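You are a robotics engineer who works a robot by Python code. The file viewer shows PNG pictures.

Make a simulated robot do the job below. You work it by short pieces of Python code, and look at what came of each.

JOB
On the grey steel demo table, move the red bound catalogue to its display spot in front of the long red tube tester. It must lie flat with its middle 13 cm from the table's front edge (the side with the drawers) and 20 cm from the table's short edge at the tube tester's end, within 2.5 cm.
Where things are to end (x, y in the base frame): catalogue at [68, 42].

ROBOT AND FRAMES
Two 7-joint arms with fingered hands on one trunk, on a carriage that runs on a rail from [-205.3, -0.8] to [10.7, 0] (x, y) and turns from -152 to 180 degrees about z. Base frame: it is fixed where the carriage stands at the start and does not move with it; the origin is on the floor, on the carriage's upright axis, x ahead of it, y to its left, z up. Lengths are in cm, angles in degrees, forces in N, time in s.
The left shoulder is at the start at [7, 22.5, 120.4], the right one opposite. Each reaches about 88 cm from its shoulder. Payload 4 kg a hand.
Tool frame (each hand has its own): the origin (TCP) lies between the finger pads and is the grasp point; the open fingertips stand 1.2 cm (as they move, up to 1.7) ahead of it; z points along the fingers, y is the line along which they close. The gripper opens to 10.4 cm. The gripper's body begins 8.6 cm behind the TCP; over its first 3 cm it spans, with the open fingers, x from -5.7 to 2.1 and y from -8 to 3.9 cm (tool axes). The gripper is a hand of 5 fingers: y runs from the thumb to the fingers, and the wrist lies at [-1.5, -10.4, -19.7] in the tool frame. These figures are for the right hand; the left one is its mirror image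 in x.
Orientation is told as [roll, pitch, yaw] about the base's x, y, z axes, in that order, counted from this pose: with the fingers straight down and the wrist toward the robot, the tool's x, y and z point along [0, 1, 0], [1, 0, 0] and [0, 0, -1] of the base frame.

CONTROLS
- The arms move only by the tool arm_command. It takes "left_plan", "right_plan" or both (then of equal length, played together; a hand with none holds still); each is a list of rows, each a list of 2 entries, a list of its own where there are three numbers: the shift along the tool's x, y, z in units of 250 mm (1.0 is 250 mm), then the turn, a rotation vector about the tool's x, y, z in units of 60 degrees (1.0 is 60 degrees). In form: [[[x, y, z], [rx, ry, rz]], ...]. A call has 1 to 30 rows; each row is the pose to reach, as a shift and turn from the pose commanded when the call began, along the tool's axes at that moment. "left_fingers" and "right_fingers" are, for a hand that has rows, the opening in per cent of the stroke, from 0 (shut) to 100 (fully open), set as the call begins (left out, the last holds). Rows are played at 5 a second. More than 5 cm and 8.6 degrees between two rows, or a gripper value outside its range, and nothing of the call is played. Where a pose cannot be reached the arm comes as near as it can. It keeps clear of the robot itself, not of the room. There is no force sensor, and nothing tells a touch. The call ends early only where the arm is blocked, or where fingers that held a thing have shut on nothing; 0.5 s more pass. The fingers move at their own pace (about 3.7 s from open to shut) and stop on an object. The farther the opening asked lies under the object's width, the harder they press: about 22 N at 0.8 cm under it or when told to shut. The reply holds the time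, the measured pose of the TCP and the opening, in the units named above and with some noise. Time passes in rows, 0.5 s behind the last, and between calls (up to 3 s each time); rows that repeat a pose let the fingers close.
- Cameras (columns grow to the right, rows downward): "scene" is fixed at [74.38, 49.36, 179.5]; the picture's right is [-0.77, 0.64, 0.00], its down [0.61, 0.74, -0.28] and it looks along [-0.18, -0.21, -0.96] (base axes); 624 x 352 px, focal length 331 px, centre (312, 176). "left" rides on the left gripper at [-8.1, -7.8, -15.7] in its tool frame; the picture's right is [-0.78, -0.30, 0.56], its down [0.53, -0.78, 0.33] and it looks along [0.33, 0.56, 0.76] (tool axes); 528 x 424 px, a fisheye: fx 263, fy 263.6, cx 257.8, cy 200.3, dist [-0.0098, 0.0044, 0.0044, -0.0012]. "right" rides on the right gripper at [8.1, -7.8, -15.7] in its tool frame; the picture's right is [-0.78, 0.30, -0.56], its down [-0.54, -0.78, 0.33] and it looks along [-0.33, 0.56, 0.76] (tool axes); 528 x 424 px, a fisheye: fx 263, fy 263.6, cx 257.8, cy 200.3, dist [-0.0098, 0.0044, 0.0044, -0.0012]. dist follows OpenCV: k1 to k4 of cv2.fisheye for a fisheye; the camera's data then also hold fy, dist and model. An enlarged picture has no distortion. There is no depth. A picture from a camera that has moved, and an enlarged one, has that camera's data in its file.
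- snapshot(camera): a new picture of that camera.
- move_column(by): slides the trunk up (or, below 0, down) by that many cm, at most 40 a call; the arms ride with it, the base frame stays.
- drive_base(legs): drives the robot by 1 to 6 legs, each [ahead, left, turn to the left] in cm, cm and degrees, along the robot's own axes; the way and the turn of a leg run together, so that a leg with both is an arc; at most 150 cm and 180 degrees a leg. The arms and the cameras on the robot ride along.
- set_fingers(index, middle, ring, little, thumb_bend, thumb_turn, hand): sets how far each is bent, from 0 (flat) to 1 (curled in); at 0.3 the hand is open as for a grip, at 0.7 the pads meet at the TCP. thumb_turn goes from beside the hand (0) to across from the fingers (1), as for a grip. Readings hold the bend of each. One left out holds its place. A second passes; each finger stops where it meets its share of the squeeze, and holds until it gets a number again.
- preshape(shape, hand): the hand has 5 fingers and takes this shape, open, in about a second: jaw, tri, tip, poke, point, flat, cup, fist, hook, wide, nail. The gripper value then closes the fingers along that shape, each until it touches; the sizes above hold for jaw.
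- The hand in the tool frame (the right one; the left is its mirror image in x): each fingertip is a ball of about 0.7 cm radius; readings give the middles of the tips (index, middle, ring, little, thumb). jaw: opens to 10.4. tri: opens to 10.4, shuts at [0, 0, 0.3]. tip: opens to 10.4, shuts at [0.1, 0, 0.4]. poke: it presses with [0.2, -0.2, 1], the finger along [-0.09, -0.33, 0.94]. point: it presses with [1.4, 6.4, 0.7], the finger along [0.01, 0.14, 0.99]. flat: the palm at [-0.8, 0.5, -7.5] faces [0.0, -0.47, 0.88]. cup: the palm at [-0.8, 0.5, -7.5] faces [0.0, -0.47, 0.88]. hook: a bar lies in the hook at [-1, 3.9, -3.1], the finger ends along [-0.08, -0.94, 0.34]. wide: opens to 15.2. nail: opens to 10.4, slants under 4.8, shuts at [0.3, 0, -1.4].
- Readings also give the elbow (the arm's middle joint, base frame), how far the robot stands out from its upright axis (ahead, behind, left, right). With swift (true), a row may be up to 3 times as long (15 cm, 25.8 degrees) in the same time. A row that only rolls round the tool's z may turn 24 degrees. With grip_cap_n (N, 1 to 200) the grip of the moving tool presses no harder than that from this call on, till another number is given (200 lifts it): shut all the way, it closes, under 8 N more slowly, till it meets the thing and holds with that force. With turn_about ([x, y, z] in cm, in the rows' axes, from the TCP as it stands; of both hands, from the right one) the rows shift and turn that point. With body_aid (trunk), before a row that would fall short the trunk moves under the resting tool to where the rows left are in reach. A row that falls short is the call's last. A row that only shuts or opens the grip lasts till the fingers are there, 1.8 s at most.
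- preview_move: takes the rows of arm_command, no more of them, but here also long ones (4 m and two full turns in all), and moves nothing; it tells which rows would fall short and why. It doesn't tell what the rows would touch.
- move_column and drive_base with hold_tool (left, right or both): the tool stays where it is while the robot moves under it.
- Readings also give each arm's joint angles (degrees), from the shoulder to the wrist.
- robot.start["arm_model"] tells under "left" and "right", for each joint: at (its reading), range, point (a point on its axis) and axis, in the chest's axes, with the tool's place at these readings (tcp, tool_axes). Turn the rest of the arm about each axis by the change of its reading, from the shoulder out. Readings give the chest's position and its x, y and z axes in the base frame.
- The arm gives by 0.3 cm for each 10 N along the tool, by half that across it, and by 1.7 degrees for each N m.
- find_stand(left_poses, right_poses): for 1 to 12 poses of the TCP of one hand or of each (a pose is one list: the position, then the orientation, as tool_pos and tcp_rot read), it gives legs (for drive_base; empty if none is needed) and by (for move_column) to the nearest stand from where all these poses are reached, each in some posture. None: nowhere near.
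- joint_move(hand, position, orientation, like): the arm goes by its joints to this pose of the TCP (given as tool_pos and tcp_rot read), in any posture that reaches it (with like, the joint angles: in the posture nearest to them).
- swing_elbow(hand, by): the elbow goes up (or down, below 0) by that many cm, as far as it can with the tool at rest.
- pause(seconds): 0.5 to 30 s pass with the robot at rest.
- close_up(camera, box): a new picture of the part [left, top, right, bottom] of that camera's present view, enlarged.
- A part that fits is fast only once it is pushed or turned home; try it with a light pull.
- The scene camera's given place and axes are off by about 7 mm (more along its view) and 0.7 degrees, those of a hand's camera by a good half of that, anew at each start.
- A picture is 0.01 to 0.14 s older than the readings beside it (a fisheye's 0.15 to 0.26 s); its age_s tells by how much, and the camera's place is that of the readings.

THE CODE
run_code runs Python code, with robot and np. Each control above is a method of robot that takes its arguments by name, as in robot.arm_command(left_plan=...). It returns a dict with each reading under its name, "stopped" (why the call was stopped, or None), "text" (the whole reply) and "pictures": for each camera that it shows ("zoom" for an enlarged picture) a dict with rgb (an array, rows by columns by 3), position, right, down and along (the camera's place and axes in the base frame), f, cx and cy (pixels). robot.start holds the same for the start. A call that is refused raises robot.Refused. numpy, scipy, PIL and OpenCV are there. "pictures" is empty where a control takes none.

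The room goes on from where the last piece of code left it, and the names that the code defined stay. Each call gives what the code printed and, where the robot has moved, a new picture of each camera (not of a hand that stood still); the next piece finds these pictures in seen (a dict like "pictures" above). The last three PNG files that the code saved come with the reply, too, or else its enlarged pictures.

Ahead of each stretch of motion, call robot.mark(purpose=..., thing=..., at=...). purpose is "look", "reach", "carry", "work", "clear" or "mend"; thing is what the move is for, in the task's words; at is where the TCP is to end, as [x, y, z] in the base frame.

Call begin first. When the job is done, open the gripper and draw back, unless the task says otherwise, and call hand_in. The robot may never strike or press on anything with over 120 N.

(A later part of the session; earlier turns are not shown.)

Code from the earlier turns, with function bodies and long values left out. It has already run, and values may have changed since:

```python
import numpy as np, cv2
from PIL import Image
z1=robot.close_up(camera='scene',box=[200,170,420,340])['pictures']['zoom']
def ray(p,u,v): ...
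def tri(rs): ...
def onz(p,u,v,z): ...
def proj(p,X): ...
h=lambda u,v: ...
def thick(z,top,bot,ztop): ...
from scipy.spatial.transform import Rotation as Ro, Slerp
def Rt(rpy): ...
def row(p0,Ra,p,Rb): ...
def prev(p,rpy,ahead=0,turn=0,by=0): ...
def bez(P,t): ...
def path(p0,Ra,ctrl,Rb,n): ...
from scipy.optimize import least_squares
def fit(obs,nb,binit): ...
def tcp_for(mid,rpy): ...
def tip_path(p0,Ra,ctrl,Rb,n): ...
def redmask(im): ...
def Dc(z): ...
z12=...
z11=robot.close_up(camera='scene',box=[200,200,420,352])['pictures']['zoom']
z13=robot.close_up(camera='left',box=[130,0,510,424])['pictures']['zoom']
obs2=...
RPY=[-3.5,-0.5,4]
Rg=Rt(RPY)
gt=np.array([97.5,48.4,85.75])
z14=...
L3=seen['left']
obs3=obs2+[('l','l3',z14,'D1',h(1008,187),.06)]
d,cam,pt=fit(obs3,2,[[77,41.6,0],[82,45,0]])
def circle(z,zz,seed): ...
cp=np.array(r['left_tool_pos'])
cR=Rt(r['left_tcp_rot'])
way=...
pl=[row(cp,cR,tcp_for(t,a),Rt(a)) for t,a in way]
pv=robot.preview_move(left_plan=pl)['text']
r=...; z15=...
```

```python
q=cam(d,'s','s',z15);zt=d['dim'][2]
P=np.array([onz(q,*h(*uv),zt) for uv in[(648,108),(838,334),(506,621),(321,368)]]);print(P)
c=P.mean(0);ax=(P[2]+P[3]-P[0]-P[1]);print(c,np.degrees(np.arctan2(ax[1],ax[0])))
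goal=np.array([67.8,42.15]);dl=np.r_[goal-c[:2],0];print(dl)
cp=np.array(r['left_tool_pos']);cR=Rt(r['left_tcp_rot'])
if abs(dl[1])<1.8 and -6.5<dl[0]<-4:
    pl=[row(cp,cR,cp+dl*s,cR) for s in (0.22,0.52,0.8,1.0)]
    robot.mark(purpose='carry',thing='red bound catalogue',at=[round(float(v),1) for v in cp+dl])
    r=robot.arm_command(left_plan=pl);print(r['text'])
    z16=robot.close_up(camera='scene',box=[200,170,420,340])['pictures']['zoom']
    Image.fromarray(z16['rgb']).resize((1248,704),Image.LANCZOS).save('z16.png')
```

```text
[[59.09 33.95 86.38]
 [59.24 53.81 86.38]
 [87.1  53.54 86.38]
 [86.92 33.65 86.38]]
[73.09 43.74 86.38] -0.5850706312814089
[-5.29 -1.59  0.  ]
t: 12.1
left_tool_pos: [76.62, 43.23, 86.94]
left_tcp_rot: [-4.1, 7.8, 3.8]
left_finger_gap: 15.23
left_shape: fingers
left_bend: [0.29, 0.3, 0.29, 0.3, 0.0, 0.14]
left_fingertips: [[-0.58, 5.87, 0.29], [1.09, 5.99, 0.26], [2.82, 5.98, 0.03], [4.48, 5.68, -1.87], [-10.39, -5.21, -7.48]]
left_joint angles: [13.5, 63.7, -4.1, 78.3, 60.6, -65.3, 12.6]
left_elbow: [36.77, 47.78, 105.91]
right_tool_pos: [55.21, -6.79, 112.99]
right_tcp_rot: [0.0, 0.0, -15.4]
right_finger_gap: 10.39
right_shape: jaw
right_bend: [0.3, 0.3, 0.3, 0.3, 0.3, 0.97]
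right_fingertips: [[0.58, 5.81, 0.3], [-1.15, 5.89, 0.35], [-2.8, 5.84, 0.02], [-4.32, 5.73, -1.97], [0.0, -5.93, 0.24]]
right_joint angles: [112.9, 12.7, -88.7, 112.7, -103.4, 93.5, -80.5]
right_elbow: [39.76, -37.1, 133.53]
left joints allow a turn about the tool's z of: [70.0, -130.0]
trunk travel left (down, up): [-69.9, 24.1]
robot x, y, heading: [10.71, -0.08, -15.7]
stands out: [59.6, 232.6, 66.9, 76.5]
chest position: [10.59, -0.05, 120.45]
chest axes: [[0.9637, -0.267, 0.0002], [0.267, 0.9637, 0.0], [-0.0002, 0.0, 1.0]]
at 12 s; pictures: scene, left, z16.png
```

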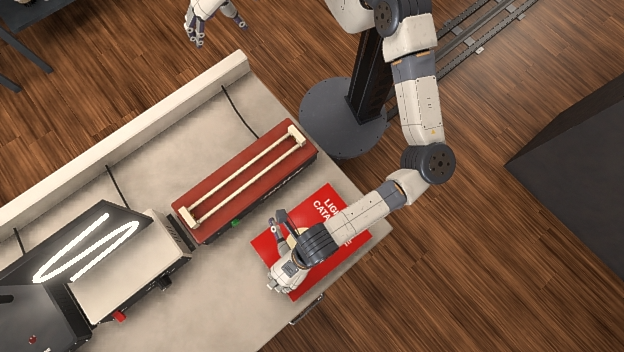

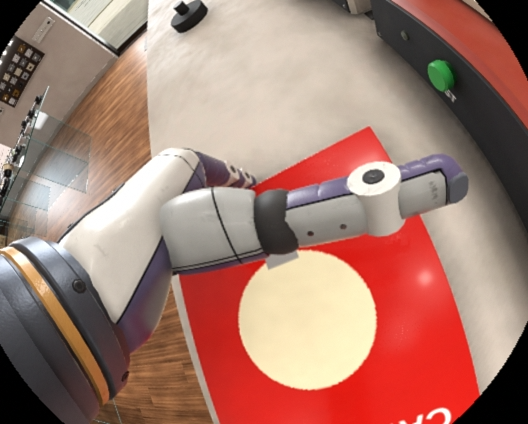

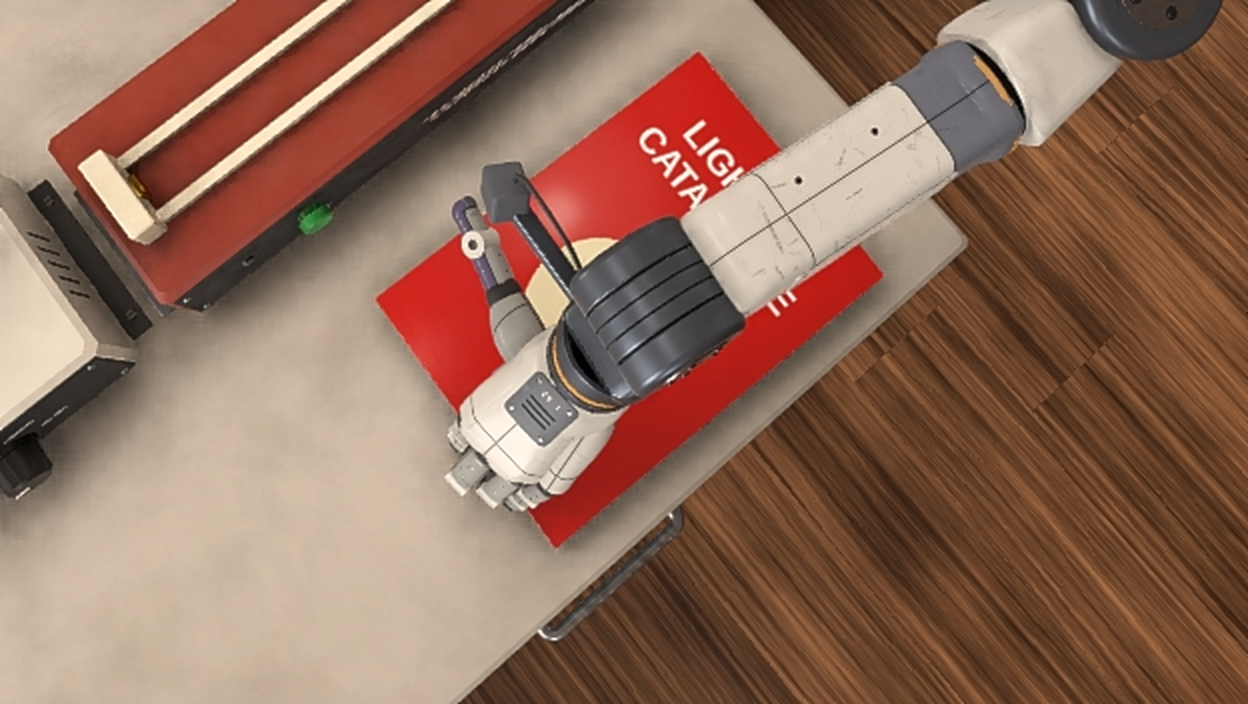

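```python
q=cam(d,'s','s',z16)
P=np.array([onz(q,*h(*uv),zt) for uv in[(698,52),(884,273),(556,549),(375,298)]]);print(P)
c=P.mean(0);ax=(P[2]+P[3]-P[0]-P[1]);print(c,np.degrees(np.arctan2(ax[1],ax[0])))
cp=np.array(r['left_tool_pos']);cR=Rt(r['left_tcp_rot'])
if np.linalg.norm(c[:2]-goal)<1.0:
    offs=[(0.8,0,0.6),(1.0,0,3),(0.3,0,6.5),(-1.5,-0.3,10),(-4.3,-0.9,13),(-7.8,-1.7,15.5),(-11.5,-2.6,17.3),(-15,-3.4,18.5),(-17.5,-4,19)]
    sl=Slerp([0,1],Ro.from_matrix([cR,Rt([0,0,-5])]))
    pl=[row(cp,cR,cp+np.array(o),sl(max(0,(i-1)/7)).as_matrix()) for i,o in enumerate(offs)]
    pv=robot.preview_move(left_plan=pl)['text'];print(pv)
    if 'every row' in pv:
        robot.mark(purpose='clear',thing='red bound catalogue',at=[round(float(v),1) for v in cp+offs[-1]])
        r=robot.arm_command(left_plan=pl);print(r['text'])
        z17=robot.close_up(camera='scene',box=[200,170,420,340])['pictures']['zoom']
        Image.fromarray(z17['rgb']).resize((1248,704),Image.LANCZOS).save('z17.png')
```

```text
[[53.78 33.1  86.38]
 [54.16 52.81 86.38]
 [82.04 52.25 86.38]
 [81.47 32.28 86.38]]
[67.86 42.61 86.38] -1.4299639801180617
every row is in reach
left fingertips at the last pose, as now bent (base frame): [[65.0, 38.1, 105.8], [65.2, 39.8, 105.8], [65.5, 41.5, 106.1], [65.1, 43.1, 108.0], [53.1, 29.3, 113.6]]
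t: 14.4
left_tool_pos: [58.95, 39.15, 106.05]
left_tcp_rot: [0.2, 0.3, -5.0]
left_finger_gap: 15.17
left_shape: fingers
left_bend: [0.3, 0.3, 0.3, 0.3, 0.0, 0.14]
left_fingertips: [[-0.58, 5.87, 0.29], [1.18, 5.85, 0.37], [2.76, 6.07, 0.02], [4.48, 5.68, -1.87], [-10.39, -5.21, -7.48]]
left_joint angles: [-17.3, 56.0, 56.3, 125.7, 66.3, -100.0, 13.4]
left_elbow: [27.19, 48.99, 103.08]
right_tool_pos: [55.24, -6.8, 112.98]
right_tcp_rot: [0.0, 0.0, -15.4]
right_finger_gap: 10.39
right_shape: jaw
right_bend: [0.3, 0.3, 0.3, 0.3, 0.3, 0.97]
right_fingertips: [[0.58, 5.81, 0.3], [-1.15, 5.89, 0.35], [-2.8, 5.84, 0.02], [-4.32, 5.73, -1.97], [0.0, -5.93, 0.24]]
right_joint angles: [112.9, 12.6, -88.8, 112.7, -103.4, 93.5, -80.5]
right_elbow: [39.76, -37.1, 133.53]
left joints allow a turn about the tool's z of: [190.0, -70.0]
trunk travel left (down, up): [-69.9, 24.1]
robot x, y, heading: [10.71, -0.08, -15.7]
stands out: [52.4, 232.6, 58.7, 76.5]
chest position: [10.61, -0.06, 120.45]
chest axes: [[0.9637, -0.267, 0.0], [0.267, 0.9637, 0.0], [0.0, 0.0, 1.0]]
at 14 s; pictures: scene, left, z17.png
```

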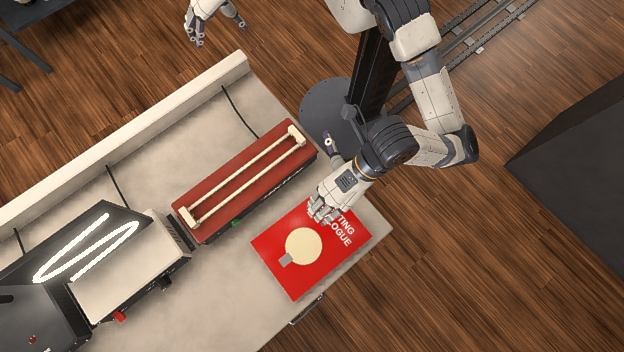

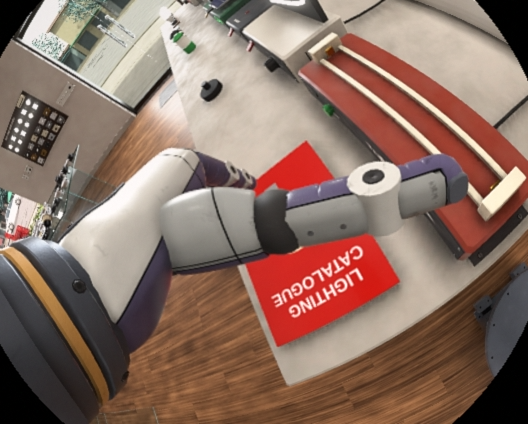

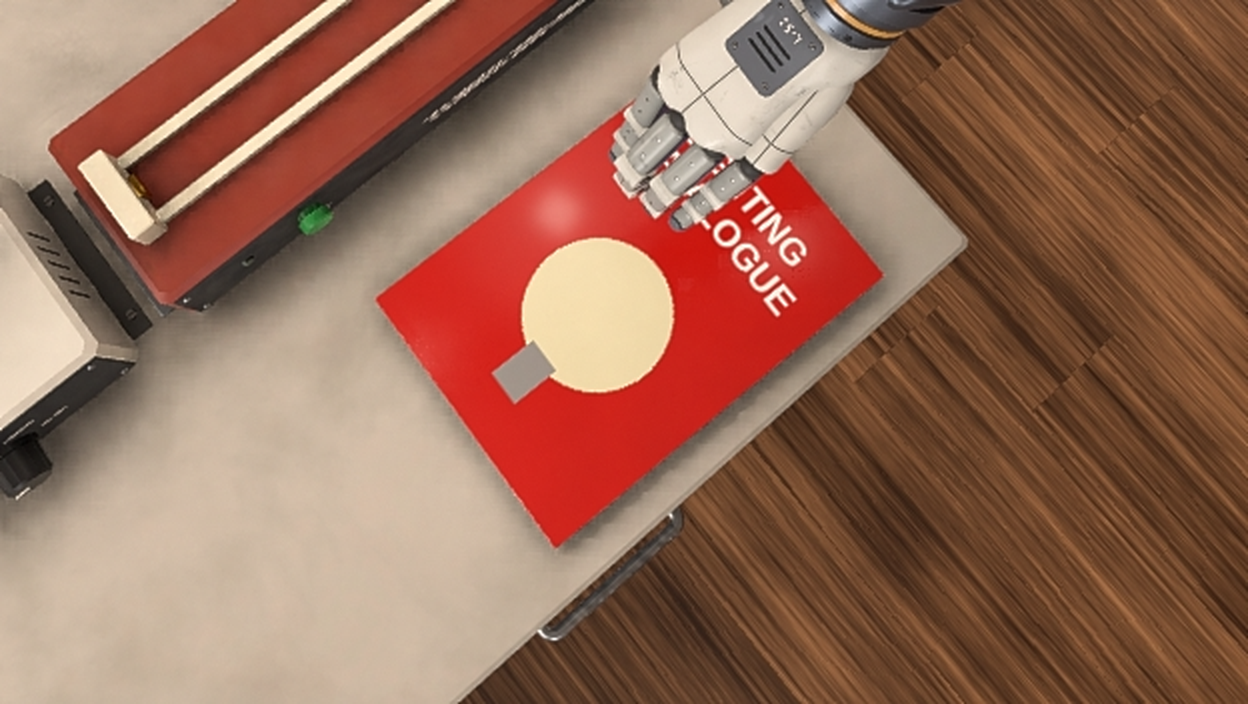

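Request:
hand_in()

```text
Handed in.
```

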